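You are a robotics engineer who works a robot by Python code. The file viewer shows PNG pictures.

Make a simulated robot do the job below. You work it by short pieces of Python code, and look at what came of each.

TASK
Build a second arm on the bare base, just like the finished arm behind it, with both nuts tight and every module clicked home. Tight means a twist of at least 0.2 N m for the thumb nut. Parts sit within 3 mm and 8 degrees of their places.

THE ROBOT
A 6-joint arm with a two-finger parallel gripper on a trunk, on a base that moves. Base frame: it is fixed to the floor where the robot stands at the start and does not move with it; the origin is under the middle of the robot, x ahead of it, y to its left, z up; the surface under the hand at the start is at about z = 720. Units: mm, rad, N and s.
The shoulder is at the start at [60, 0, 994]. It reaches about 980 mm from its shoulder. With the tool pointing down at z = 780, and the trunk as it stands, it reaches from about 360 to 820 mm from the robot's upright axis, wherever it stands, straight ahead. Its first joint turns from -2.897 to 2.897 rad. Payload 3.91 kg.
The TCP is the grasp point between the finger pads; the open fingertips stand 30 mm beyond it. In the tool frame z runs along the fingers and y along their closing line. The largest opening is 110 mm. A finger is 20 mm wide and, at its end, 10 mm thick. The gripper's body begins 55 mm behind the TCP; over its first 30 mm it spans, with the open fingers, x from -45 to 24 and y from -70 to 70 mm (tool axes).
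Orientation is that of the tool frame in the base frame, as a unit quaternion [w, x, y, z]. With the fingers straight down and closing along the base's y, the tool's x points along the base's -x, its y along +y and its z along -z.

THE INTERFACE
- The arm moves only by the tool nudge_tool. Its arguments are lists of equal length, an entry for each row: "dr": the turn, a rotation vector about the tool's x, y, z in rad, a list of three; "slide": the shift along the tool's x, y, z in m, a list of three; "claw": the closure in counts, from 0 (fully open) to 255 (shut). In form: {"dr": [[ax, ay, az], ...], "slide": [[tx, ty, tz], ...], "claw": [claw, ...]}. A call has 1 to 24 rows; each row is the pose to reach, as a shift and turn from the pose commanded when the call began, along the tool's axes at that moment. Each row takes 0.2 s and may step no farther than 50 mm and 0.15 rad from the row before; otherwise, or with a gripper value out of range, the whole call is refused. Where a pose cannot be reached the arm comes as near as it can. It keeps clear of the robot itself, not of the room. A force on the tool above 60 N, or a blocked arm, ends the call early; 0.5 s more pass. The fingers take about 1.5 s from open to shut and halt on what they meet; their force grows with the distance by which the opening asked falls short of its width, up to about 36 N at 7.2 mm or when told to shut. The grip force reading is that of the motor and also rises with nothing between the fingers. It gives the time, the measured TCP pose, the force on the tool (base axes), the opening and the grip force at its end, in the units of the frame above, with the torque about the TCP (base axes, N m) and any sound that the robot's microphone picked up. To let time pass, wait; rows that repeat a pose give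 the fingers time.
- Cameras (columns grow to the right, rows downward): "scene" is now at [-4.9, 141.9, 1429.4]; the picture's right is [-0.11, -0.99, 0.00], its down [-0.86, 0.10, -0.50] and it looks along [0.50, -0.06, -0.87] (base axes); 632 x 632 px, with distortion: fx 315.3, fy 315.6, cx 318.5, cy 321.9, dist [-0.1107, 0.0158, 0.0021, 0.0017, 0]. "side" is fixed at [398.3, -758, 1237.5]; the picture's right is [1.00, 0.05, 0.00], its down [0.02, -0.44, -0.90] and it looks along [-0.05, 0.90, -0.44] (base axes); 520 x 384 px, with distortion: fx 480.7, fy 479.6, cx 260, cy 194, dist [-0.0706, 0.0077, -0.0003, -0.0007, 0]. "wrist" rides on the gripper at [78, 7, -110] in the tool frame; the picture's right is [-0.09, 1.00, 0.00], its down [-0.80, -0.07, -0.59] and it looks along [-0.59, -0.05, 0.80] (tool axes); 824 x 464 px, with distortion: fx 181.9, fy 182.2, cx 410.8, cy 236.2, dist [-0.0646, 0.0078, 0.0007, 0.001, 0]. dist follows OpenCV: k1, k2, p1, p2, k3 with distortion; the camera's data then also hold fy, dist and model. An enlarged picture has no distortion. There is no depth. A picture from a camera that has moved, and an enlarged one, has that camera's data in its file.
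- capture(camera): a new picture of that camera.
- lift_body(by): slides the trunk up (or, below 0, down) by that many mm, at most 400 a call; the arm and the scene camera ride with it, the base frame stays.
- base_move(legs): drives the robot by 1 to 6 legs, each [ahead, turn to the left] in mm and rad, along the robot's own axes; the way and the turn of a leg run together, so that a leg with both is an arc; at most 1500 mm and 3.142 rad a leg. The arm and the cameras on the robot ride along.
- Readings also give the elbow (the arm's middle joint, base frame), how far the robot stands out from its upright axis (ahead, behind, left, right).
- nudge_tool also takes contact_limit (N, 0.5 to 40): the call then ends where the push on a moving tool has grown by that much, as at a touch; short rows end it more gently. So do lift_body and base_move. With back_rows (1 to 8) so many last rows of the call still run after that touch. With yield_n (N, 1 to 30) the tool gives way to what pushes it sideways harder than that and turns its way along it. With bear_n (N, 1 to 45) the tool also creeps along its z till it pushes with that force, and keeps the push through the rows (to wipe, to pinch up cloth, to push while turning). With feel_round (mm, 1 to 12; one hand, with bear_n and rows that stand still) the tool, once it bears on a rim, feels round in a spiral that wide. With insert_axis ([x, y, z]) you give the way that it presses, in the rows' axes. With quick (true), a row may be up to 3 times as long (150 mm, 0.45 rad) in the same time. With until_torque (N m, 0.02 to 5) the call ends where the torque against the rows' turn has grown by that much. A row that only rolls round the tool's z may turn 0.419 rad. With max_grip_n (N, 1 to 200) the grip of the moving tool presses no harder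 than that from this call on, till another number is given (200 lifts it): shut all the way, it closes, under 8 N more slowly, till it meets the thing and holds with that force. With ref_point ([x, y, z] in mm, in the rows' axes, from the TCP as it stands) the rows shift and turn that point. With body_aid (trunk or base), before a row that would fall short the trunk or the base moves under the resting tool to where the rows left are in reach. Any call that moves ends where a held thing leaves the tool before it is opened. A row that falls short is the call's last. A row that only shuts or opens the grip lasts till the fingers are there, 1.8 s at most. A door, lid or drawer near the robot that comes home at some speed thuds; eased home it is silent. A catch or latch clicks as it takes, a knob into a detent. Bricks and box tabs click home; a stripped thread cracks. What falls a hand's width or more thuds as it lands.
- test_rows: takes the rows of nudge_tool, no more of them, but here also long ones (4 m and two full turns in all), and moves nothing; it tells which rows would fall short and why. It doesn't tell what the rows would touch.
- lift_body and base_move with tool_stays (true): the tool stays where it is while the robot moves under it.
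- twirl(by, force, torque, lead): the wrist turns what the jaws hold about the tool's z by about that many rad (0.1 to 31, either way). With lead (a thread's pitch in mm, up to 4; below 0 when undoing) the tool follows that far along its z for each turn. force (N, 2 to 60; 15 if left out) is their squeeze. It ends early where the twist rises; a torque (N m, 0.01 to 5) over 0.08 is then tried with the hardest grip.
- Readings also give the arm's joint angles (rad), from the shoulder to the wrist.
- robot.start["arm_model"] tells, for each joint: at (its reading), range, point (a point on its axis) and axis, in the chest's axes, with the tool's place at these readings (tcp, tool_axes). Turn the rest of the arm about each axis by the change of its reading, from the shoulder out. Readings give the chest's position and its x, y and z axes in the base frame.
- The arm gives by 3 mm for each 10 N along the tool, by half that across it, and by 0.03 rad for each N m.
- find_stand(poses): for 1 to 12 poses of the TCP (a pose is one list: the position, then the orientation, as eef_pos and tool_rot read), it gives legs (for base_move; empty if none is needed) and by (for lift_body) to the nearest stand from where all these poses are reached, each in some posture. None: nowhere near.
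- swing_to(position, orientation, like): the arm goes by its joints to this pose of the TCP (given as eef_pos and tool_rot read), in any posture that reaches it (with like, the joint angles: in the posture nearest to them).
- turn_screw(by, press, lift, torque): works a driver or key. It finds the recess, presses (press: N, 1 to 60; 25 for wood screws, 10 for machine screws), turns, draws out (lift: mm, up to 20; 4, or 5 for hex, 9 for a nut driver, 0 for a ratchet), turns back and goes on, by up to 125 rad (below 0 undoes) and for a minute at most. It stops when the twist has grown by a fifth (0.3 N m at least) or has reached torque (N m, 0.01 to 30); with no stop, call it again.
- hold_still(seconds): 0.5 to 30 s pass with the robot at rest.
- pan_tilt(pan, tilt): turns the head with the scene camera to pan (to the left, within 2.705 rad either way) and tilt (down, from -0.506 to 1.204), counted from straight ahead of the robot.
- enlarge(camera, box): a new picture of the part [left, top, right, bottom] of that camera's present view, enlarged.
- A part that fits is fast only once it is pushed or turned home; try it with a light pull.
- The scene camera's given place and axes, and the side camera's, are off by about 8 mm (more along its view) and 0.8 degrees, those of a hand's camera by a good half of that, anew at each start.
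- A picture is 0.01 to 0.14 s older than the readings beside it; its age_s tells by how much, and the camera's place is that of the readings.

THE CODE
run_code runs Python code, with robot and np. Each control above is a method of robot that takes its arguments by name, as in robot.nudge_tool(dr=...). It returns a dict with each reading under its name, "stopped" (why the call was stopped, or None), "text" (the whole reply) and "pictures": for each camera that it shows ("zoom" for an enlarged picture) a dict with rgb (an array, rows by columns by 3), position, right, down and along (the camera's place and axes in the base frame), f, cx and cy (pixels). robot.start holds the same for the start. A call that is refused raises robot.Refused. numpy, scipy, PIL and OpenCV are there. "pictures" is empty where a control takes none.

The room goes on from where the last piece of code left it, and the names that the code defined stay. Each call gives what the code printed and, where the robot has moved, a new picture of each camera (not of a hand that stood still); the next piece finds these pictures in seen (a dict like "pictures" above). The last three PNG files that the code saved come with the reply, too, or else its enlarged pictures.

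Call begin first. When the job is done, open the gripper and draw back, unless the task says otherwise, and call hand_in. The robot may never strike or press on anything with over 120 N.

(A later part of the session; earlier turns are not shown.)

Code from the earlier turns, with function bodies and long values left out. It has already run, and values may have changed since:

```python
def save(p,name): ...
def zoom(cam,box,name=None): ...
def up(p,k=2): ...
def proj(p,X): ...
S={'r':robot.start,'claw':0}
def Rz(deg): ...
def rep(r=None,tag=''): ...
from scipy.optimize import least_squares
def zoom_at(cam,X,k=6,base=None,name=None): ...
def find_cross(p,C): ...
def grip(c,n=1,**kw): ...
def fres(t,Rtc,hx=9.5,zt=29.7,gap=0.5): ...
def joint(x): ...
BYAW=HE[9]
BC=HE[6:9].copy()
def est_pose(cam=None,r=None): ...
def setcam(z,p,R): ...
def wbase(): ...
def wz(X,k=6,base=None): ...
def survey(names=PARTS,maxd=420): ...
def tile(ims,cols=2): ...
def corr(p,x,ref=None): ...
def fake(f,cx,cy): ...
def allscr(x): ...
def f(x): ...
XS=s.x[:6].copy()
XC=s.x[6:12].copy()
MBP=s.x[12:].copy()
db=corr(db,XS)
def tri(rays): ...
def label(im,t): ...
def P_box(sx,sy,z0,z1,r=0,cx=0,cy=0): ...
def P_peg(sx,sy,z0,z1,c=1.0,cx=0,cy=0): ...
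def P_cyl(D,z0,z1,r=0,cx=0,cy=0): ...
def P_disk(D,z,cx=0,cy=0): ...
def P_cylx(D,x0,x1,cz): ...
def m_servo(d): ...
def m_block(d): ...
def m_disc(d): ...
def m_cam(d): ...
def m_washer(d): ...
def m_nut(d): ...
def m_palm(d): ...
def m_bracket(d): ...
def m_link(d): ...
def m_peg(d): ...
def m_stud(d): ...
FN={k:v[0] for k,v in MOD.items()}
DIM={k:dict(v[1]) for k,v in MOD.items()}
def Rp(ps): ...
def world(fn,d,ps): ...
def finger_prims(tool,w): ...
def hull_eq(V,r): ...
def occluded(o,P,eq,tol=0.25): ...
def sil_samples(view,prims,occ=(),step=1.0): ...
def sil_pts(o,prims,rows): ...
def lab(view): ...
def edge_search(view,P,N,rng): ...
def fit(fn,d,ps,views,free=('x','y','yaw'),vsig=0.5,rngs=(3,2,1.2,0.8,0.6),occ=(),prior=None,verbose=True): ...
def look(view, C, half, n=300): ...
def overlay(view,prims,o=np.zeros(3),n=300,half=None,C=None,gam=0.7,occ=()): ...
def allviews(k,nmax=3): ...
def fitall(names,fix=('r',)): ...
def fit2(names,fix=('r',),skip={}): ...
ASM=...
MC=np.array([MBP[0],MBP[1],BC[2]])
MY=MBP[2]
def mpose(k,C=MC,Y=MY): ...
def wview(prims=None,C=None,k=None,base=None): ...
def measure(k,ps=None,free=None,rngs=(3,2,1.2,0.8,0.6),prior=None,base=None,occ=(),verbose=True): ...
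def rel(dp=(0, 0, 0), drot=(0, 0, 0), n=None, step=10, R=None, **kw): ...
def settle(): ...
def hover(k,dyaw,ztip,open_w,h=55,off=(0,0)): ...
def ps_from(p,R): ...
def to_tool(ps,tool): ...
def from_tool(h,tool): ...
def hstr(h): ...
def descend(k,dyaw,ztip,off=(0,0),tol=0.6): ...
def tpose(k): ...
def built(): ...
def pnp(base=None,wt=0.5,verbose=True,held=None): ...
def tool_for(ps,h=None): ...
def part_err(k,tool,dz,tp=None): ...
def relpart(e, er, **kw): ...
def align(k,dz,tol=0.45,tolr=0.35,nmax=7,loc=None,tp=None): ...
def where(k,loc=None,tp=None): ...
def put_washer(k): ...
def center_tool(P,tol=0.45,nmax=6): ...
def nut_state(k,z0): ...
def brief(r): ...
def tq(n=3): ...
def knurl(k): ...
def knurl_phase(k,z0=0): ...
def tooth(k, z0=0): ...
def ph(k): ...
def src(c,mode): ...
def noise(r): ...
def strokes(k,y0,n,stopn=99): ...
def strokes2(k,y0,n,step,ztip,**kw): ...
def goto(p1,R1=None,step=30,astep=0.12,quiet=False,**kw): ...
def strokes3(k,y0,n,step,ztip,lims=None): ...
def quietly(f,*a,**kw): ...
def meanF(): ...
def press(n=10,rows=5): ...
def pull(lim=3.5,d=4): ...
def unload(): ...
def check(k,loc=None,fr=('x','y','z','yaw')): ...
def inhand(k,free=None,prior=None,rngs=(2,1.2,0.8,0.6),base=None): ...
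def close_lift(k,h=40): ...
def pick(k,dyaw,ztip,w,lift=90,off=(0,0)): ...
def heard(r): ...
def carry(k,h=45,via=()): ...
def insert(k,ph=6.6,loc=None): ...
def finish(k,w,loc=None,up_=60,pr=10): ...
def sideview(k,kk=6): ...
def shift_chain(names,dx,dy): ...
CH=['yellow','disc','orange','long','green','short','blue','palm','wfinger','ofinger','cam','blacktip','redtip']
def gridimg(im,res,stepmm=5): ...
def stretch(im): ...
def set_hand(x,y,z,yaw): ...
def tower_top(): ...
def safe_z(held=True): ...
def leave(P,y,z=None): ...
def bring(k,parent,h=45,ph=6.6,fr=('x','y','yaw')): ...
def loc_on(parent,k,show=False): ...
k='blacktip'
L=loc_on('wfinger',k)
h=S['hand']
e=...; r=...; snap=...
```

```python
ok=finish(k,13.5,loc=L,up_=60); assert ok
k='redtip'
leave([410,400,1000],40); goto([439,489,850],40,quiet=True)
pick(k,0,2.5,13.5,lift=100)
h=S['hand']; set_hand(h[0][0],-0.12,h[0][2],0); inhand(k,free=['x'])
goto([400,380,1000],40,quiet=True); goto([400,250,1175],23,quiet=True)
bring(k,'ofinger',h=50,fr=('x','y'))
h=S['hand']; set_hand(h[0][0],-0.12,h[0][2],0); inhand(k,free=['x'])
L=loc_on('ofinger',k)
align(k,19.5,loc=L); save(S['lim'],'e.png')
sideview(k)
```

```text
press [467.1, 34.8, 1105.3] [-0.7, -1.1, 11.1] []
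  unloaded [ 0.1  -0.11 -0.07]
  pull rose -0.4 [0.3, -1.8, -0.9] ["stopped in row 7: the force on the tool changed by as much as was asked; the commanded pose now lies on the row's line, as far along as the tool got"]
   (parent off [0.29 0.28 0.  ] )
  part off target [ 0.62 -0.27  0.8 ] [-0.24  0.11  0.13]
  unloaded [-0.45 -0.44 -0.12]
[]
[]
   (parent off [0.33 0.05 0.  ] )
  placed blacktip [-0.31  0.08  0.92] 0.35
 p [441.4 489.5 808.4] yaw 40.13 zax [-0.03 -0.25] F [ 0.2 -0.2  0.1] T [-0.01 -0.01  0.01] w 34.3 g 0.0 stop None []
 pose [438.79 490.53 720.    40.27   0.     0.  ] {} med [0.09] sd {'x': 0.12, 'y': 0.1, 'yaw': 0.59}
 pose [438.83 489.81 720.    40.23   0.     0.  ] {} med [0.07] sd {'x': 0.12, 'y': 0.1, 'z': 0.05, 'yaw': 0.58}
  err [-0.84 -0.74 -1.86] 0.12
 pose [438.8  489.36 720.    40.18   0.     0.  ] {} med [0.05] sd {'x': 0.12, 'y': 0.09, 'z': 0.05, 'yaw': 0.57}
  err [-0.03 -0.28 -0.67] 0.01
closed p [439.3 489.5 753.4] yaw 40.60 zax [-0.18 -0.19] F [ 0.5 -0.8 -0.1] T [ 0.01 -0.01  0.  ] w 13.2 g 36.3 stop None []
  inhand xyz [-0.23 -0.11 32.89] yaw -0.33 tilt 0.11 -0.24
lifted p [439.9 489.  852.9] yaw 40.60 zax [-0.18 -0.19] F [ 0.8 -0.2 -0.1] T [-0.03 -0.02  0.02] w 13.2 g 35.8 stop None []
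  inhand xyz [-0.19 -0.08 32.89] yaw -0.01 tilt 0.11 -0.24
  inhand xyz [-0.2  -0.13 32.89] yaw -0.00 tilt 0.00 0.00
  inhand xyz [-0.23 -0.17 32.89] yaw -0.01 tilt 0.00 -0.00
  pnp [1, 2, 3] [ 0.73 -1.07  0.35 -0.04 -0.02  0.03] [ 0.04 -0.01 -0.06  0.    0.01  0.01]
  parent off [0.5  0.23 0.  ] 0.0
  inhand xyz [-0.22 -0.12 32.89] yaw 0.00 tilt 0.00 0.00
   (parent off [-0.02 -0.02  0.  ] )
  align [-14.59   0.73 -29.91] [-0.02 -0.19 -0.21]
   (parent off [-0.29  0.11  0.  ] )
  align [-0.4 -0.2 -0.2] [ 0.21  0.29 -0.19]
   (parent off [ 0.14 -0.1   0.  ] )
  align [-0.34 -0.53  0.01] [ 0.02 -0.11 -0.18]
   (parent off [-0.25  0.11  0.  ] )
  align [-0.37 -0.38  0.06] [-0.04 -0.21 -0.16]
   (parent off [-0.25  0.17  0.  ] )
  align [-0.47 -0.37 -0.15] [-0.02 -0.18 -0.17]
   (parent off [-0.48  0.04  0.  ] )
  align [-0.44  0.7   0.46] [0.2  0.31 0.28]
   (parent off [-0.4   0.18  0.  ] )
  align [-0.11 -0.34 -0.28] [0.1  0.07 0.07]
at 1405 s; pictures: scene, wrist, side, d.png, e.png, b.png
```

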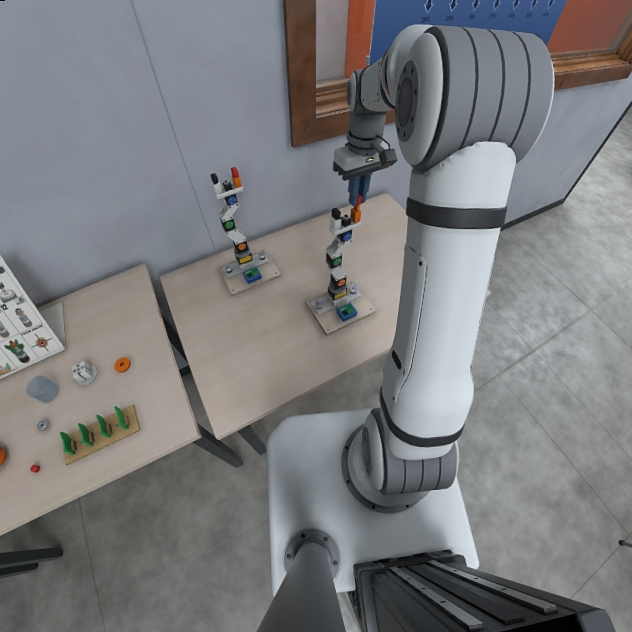

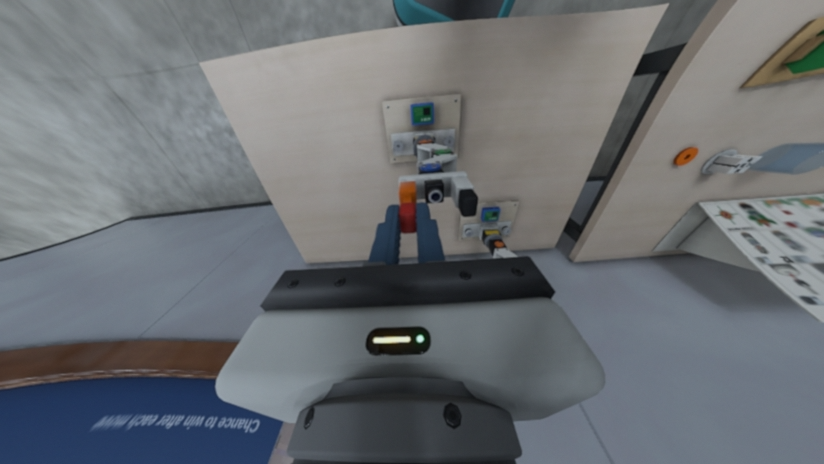

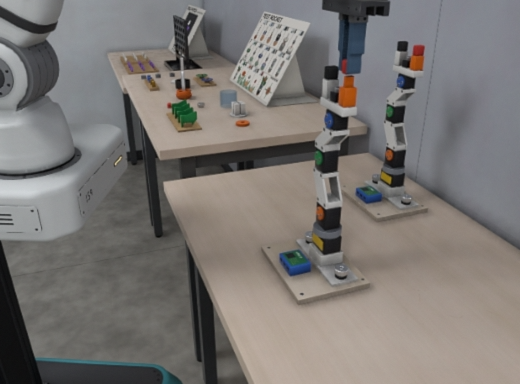

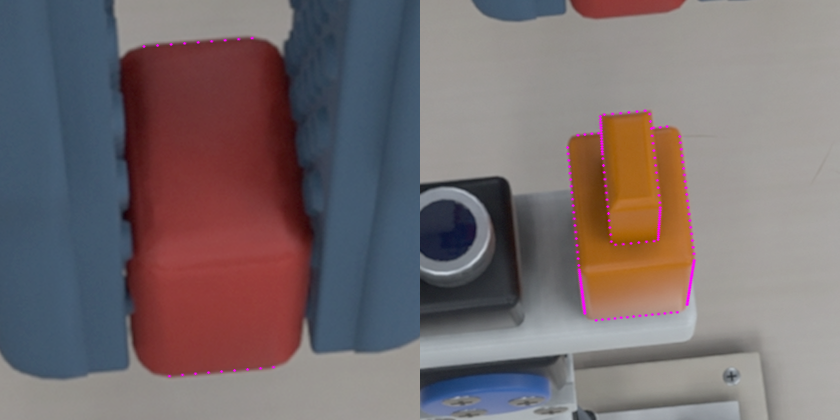

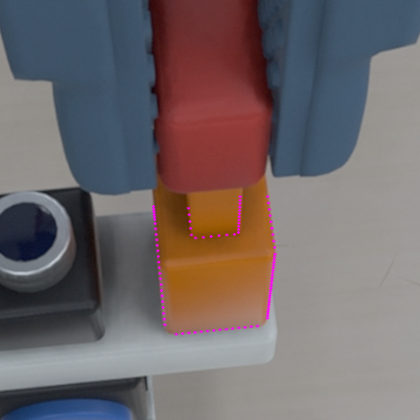

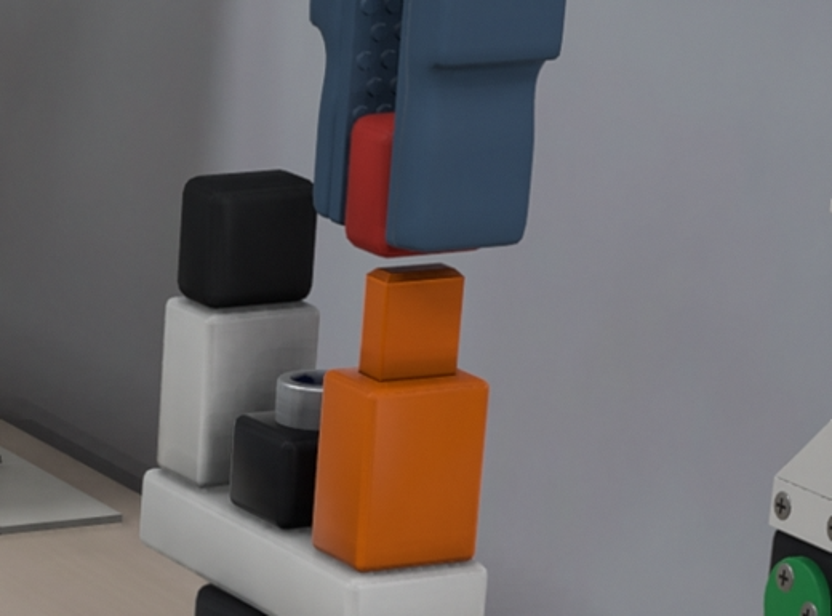

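```python
r=rel((0,0,-7.5),step=0.5,contact_limit=5); rep(); snap=heard(r); e=where(k,L)
if not r['stopped']:
    r=rel((0,0,-e[2]-0.7),step=0.6,contact_limit=7); rep(); snap=snap or heard(r); e=where(k,L)
    if not snap and e[2]<3: r=press(12,6); snap=heard(r)
print(snap)
if snap: finish(k,13.5,loc=L,up_=70)
sideview(k)
```

```text
p [ 490.3  -18.  1115.7] yaw 23.07 zax [0. 0.] F [ 0.1 -0.4  0.1] T [ 0.01  0.01 -0.02] w 13.2 g 36.3 stop None []
   (parent off [-0.43  0.41  0.  ] )
  part off target [-0.32  0.03 12.33] [-0.06 -0.08 -0.1 ]
 p [ 490.   -16.4 1103. ] yaw 23.07 zax [0. 0.] F [0.8 0.1 0.1] T [-0.04  0.    0.02] w 13.2 g 36.1 stop None []
   (parent off [-0.35  0.54  0.  ] )
  part off target [ 0.03 -0.   -0.39] [-0.09 -0.02 -0.14]
  press [489.8, -16.9, 1102.8] [0.6, -1.4, 10.8] ['heard: snap']
snap
  press [489.8, -17.5, 1104.2] [1.2, -1.5, 8.9] []
  unloaded [-0.12 -0.48  0.74]
  pull rose 0.1 [-0.1, 0.1, -1.1] ["stopped in row 6: the force on the tool changed by as much as was asked; the commanded pose now lies on the row's line, as far along as the tool got"]
   (parent off [-0.48  0.24  0.  ] )
  part off target [-0.07 -0.26 -0.11] [-0.11 -0.   -0.1 ]
  unloaded [ 0.2   0.47 -0.32]
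[]
[]
   (parent off [-0.28  0.22  0.  ] )
  placed redtip [-1.02 -0.02  2.54] 0.12
at 1425 s; pictures: scene, wrist, side, c.png, b.png
```

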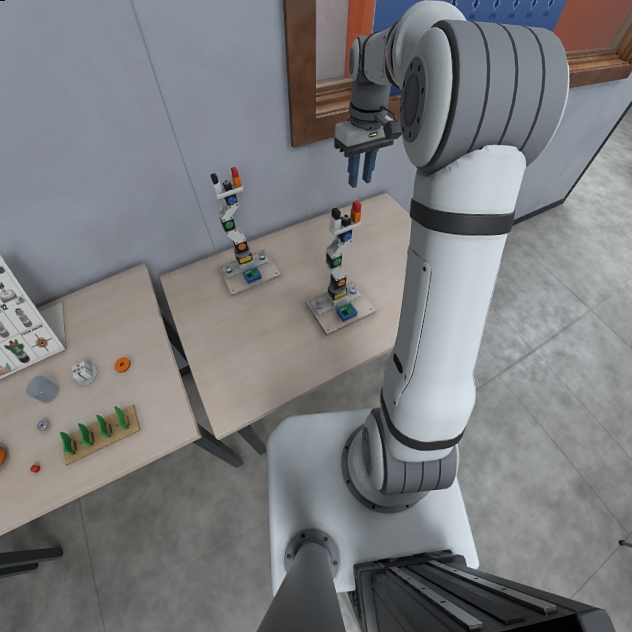

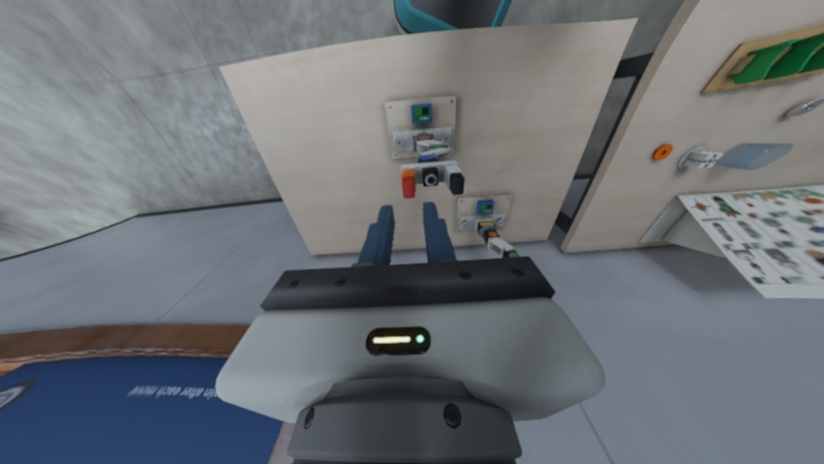

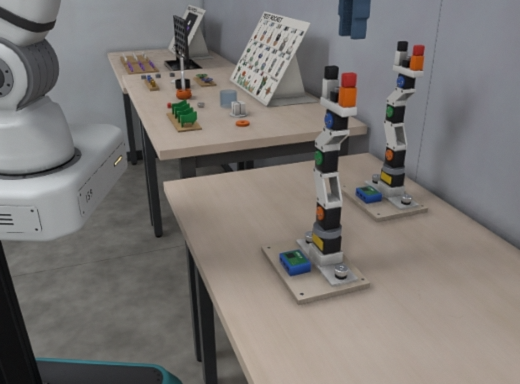

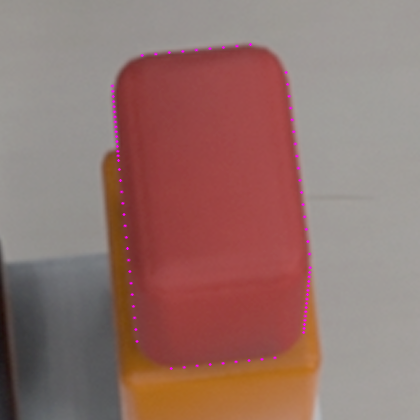

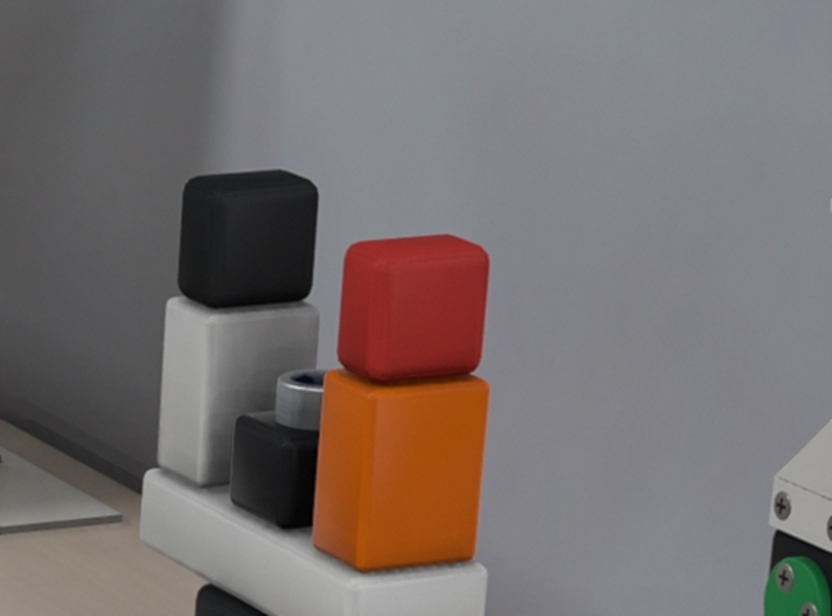

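```python
p,R=est_pose(); goto([p[0],p[1],1200],quiet=True); goto([330,-300,1230],-20,quiet=True); grip(0); rep()
sb=robot.capture(camera='scene')['pictures']['scene']; P8=allscr(MBP); obs=[]
for j,C in enumerate(P8):
    z=corr(zoom_at('scene',C,6,corr(sb,XC)),XC); c=find_cross(z,C)
    if c is not None: obs.append((z,C,proj(z,c)[0])); 
s=least_squares(lambda x:np.concatenate([(proj(corr(z,x),C)[0]-uv)/0.3 for z,C,uv in obs]+[x/np.array([3,3,3,.2,.2,.2])]),np.zeros(6)); print(len(obs),s.x,np.abs(s.fun[:-6]).max()*0.3)
XC2=s.x; sbb=corr(corr(sb,XC),XC2)
def towerviews(C,Y):
    zs=(760,855,945,1040); out=[]
    for z in zs:
        X=C+Rz(Y)@[23.5 if z>800 else 5,0,0]; X[2]=z
        a=corr(zoom_at('side',X,4.2,db),XS); b=corr(corr(zoom_at('scene',X,7,sbb),XC),XC2); a['sig']=b['sig']=0.05; out.append([a,b])
    return zs,out
res={}
for nm,(C,Y) in dict(new=(BC,BYAW),model=(MC,MY)).items():
    zs,V=towerviews(C,Y); res[nm]={}
    for k in ASM:
        zc=ASM[k][2]+732+DIM[k]['H']/2; i=int(np.argmin(np.abs(np.array(zs)-zc)))
        occ=sum([world(FN[j],DIM[j],mpose(j,C,Y)) for j in ASM if j!=k],[])
        fr=['x','y','z']+([] if k[:3] in ('nut','was','dis') else ['yaw'])
        fn=FN[k] if k[:3] in('nut','was') or k in('cam','ctrl','blacktip','redtip') else (lambda d,f=FN[k]:[p for p in f(d) if len(p[0])!=12])
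        d,ps,vo=fit(fn,DIM[k],mpose(k,C,Y),V[i],fr,rngs=(2,1.5,1,0.7),occ=occ,verbose=False)
        res[nm][k]=np.array([*(Rz(Y).T@(ps[:3]-C)),ps[3]-Y])
for k in ASM: print('%-9s'%k,'new',res['new'][k],' minus model',res['new'][k]-res['model'][k])
a=zoom('scene',[190,150,400,350]); save(up(a,1.6),'a.png')
b=zoom('side',[250,30,440,305]); save(up(b,2.4),'b.png')
save(up(zoom_at('side',tpose('bracket')[:3]+[0,0,10],4,db),2),'c.png')
```

```text
p [ 331.2 -300.3 1229.2] yaw -20.04 zax [-0.07  0.25] F [ 0.1  0.9 -0.1] T [ 0.02 -0.03 -0.01] w 109.8 g 0.1 stop None []
5 [-0.19  0.81  0.24 -0.07  0.04 -0.02] 0.2675399576344262
bracket   new [23.62 -0.46  0.15 -0.4 ]  minus model [ 0.65 -0.02 -0.57 -0.37]
yellow    new [23.88 -0.46 29.82  0.43]  minus model [ 0.36 -0.37 -0.27  0.05]
disc      new [23.79 -0.49 62.75  0.  ]  minus model [ 0.51 -0.52 -0.1   0.  ]
orange    new [23.82 -0.4  77.19  0.81]  minus model [ 0.45 -0.32  0.08  0.6 ]
long      new [ 23.92  -0.56 120.97  -0.16]  minus model [ 0.63 -0.19  0.14  0.18]
green     new [ 23.84  19.62 179.27   1.  ]  minus model [ 0.54 -0.3   0.78  0.06]
short     new [ 23.91  19.56 218.97   0.31]  minus model [ 0.61 -0.35  0.29  0.  ]
blue      new [ 23.87  -6.49 263.7    0.01]  minus model [ 0.6  -0.27  0.66  0.53]
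palm      new [ 24.17  -6.55 293.03  -0.06]  minus model [ 0.69 -0.39  0.48 -0.07]
wfinger   new [ 23.93  21.54 307.64  -1.12]  minus model [ 0.66 -0.29  0.64 -0.97]
ofinger   new [ 24.03 -34.27 307.29  -0.5 ]  minus model [ 0.92 -0.16  1.34  0.1 ]
cam       new [ 24.13  -6.45 307.1    0.07]  minus model [ 0.52 -0.26  0.85 -0.07]
blacktip  new [ 24.    21.54 337.49  -0.44]  minus model [ 0.7  -0.27  0.79 -0.72]
redtip    new [ 24.12 -34.31 337.26  -0.47]  minus model [ 0.78 -0.24  0.76 -0.35]
ctrl      new [-38.46  -0.02  -0.26   0.2 ]  minus model [ 0.11  0.06 -0.32  0.48]
washer1   new [24.59 61.46  5.    0.  ]  minus model [ 0.86 -0.33 -0.36  0.  ]
washer2   new [ 23.53 -60.     8.39   0.  ]  minus model [-0.06  1.83  3.62  0.  ]
nut1      new [ 23.48 -61.98  10.82   0.  ]  minus model [ 0.18 -0.1  -0.69  0.  ]
nut2      new [23.49 62.01 10.52  0.  ]  minus model [ 0.27  0.23 -1.1   0.  ]
at 1429 s; pictures: scene, wrist, side, a.png, b.png, c.png
```

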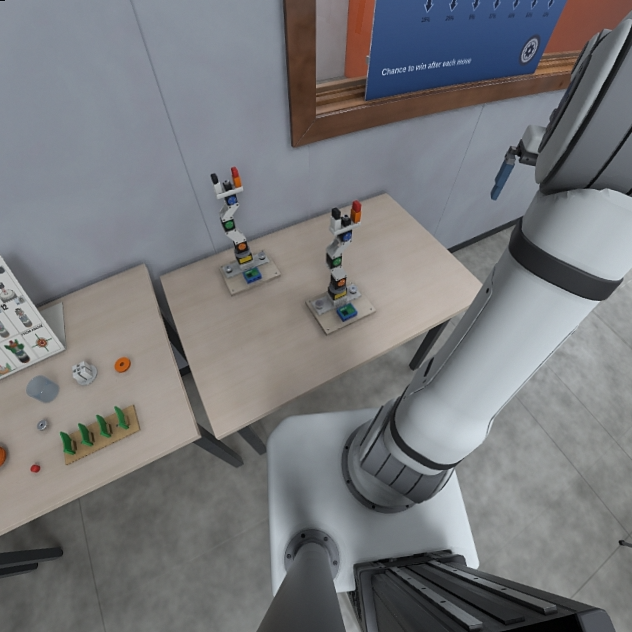

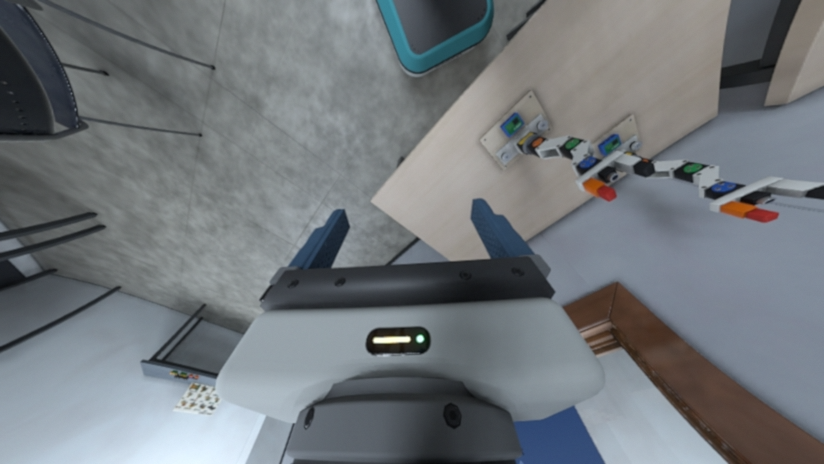

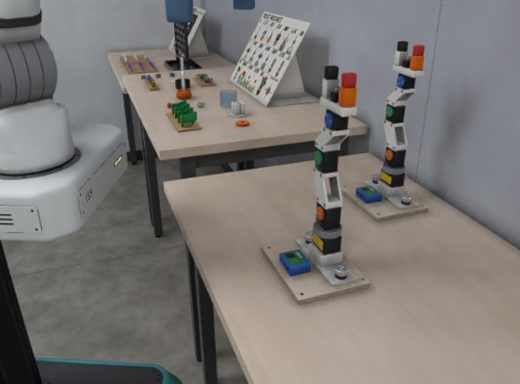

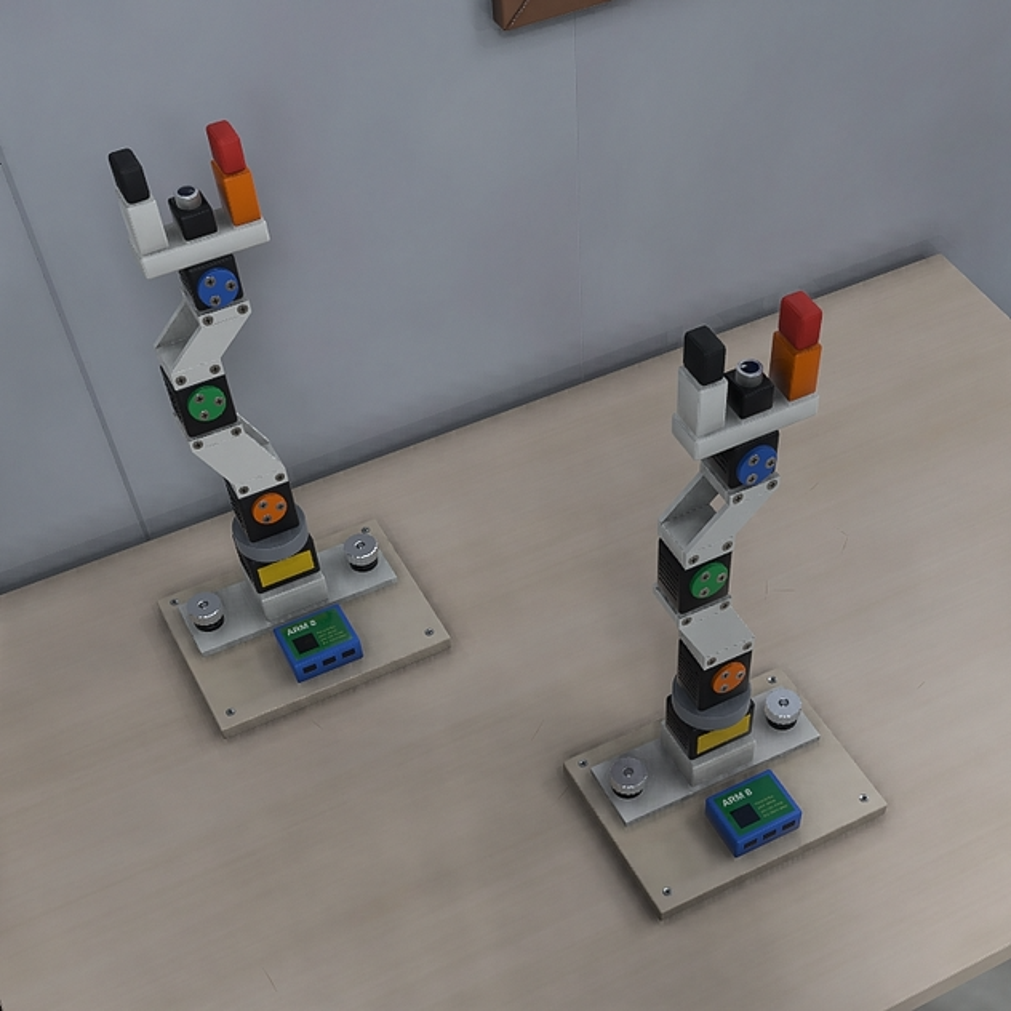

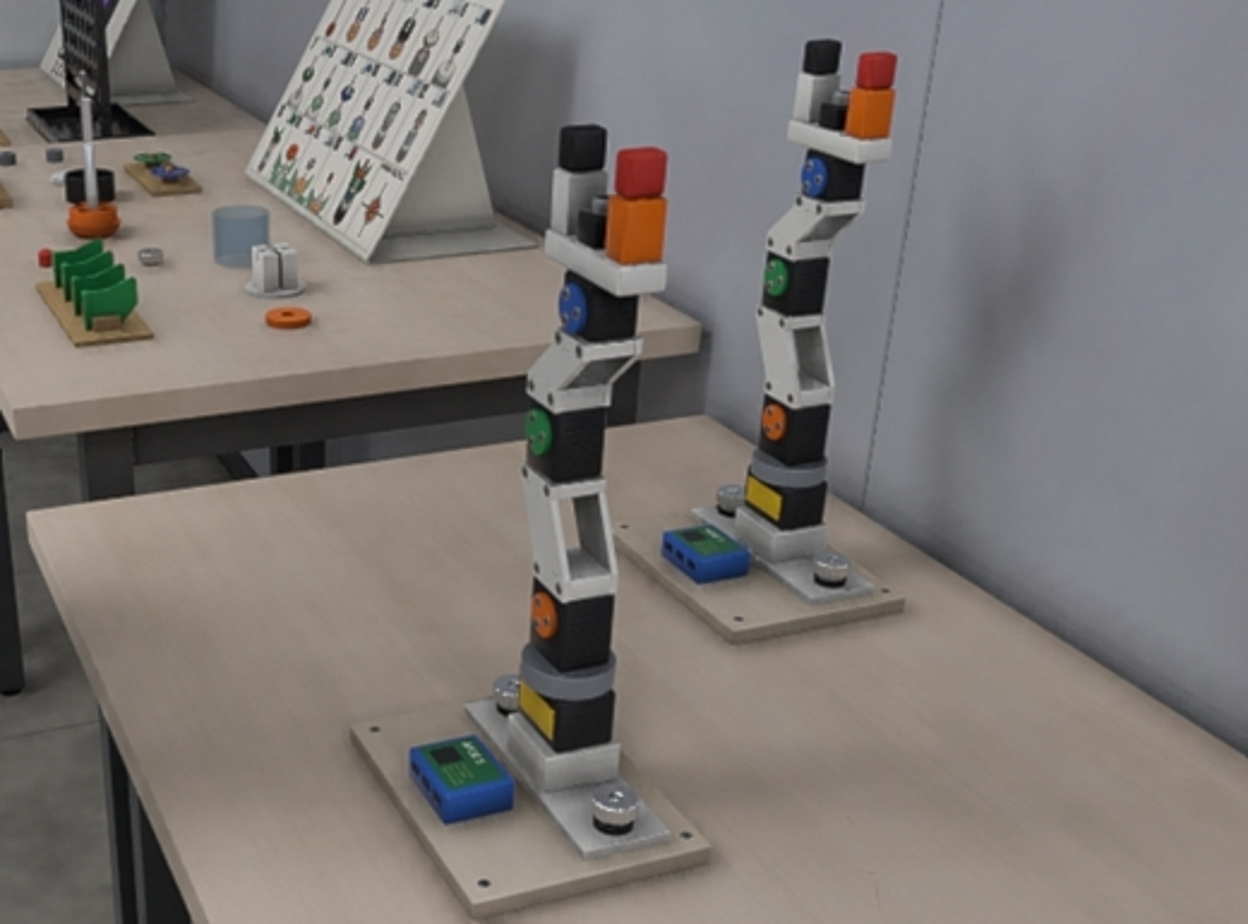

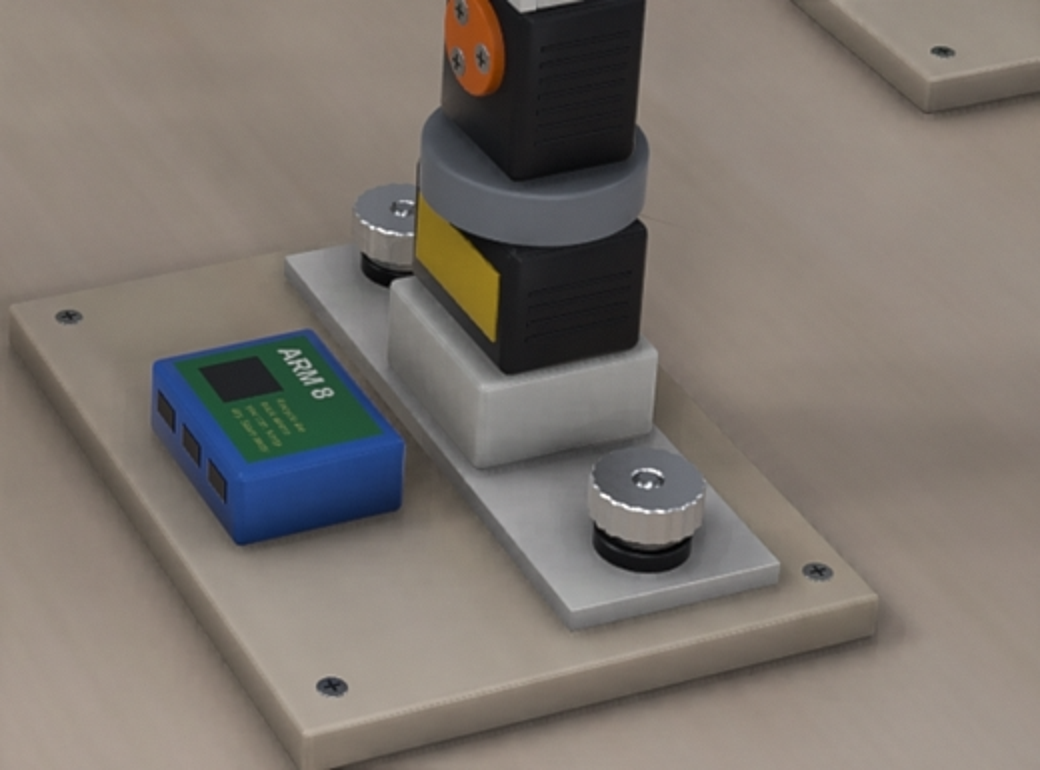

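```python
ims=[]
for C,Y in ((BC,BYAW),(MC,MY)):
    ps=mpose('washer2',C,Y); ps[:3]=C+Rz(Y)@[23.5,-62,5.3]
    v=corr(zoom_at('side',ps[:3],8,db),XS)
    ims.append(overlay(v,world(FN['washer2'],DIM['washer2'],ps),n=600,half=24,occ=world(FN['nut1'],DIM['nut1'],mpose('nut1',C,Y))))
save(tile(ims),'a.png')
r=robot.hold_still(seconds=3); print(noise(r),r['width'])
```

```text
[] 109.8
at 1432 s; pictures: scene, wrist, side, a.png
```

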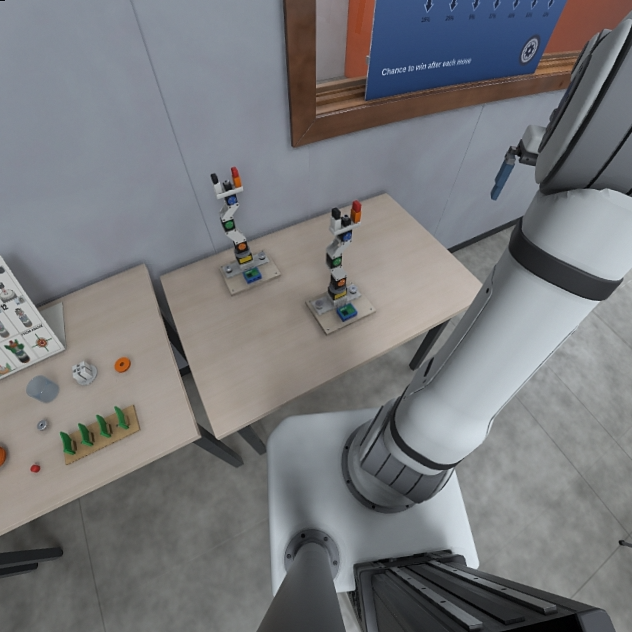

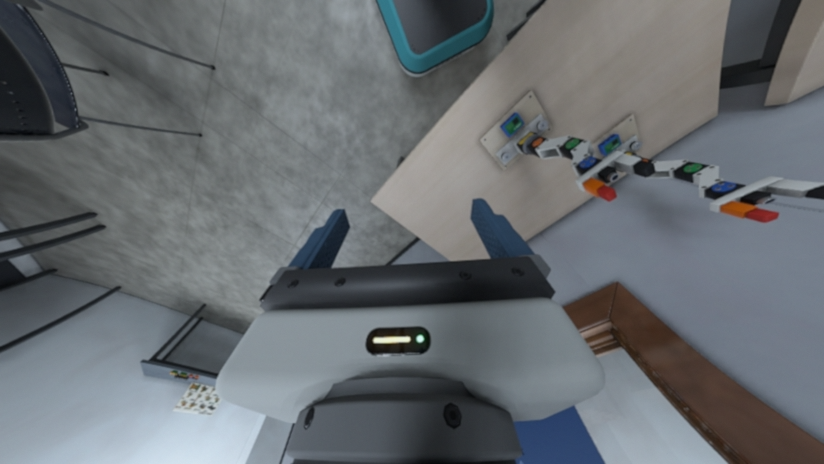

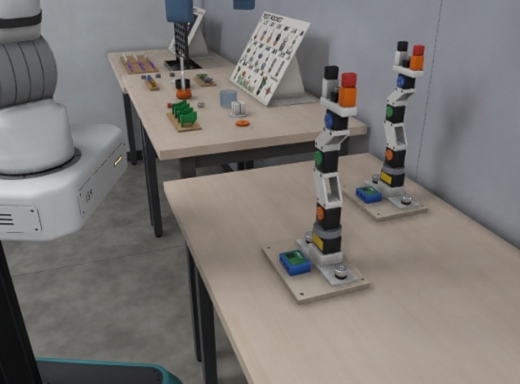

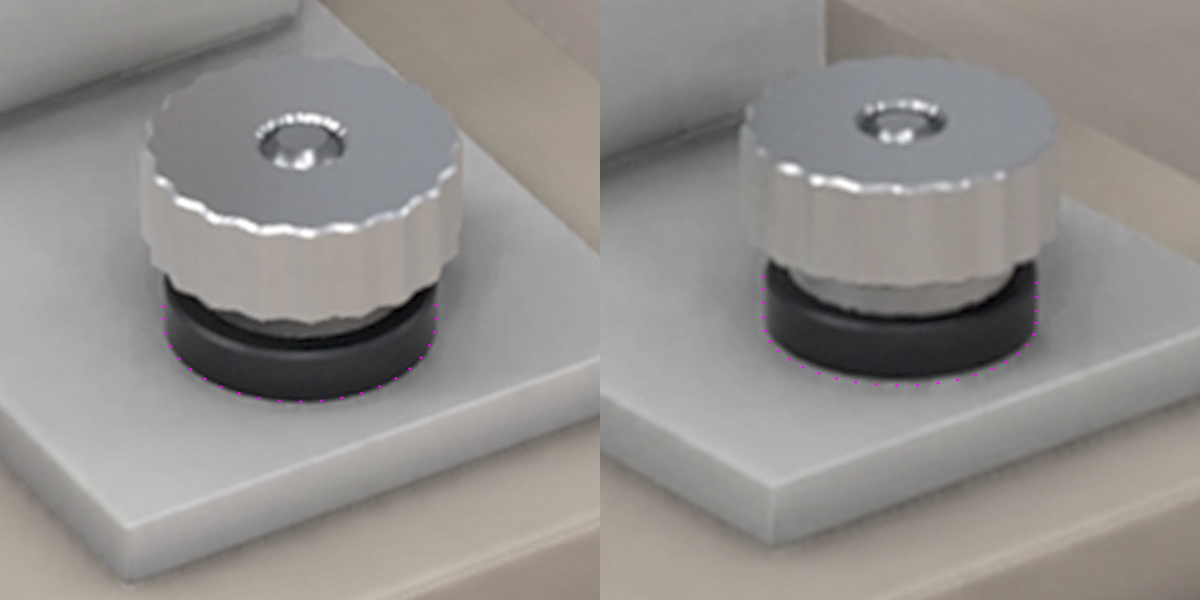

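Request:
hand_in()

```text
Handed in.
```

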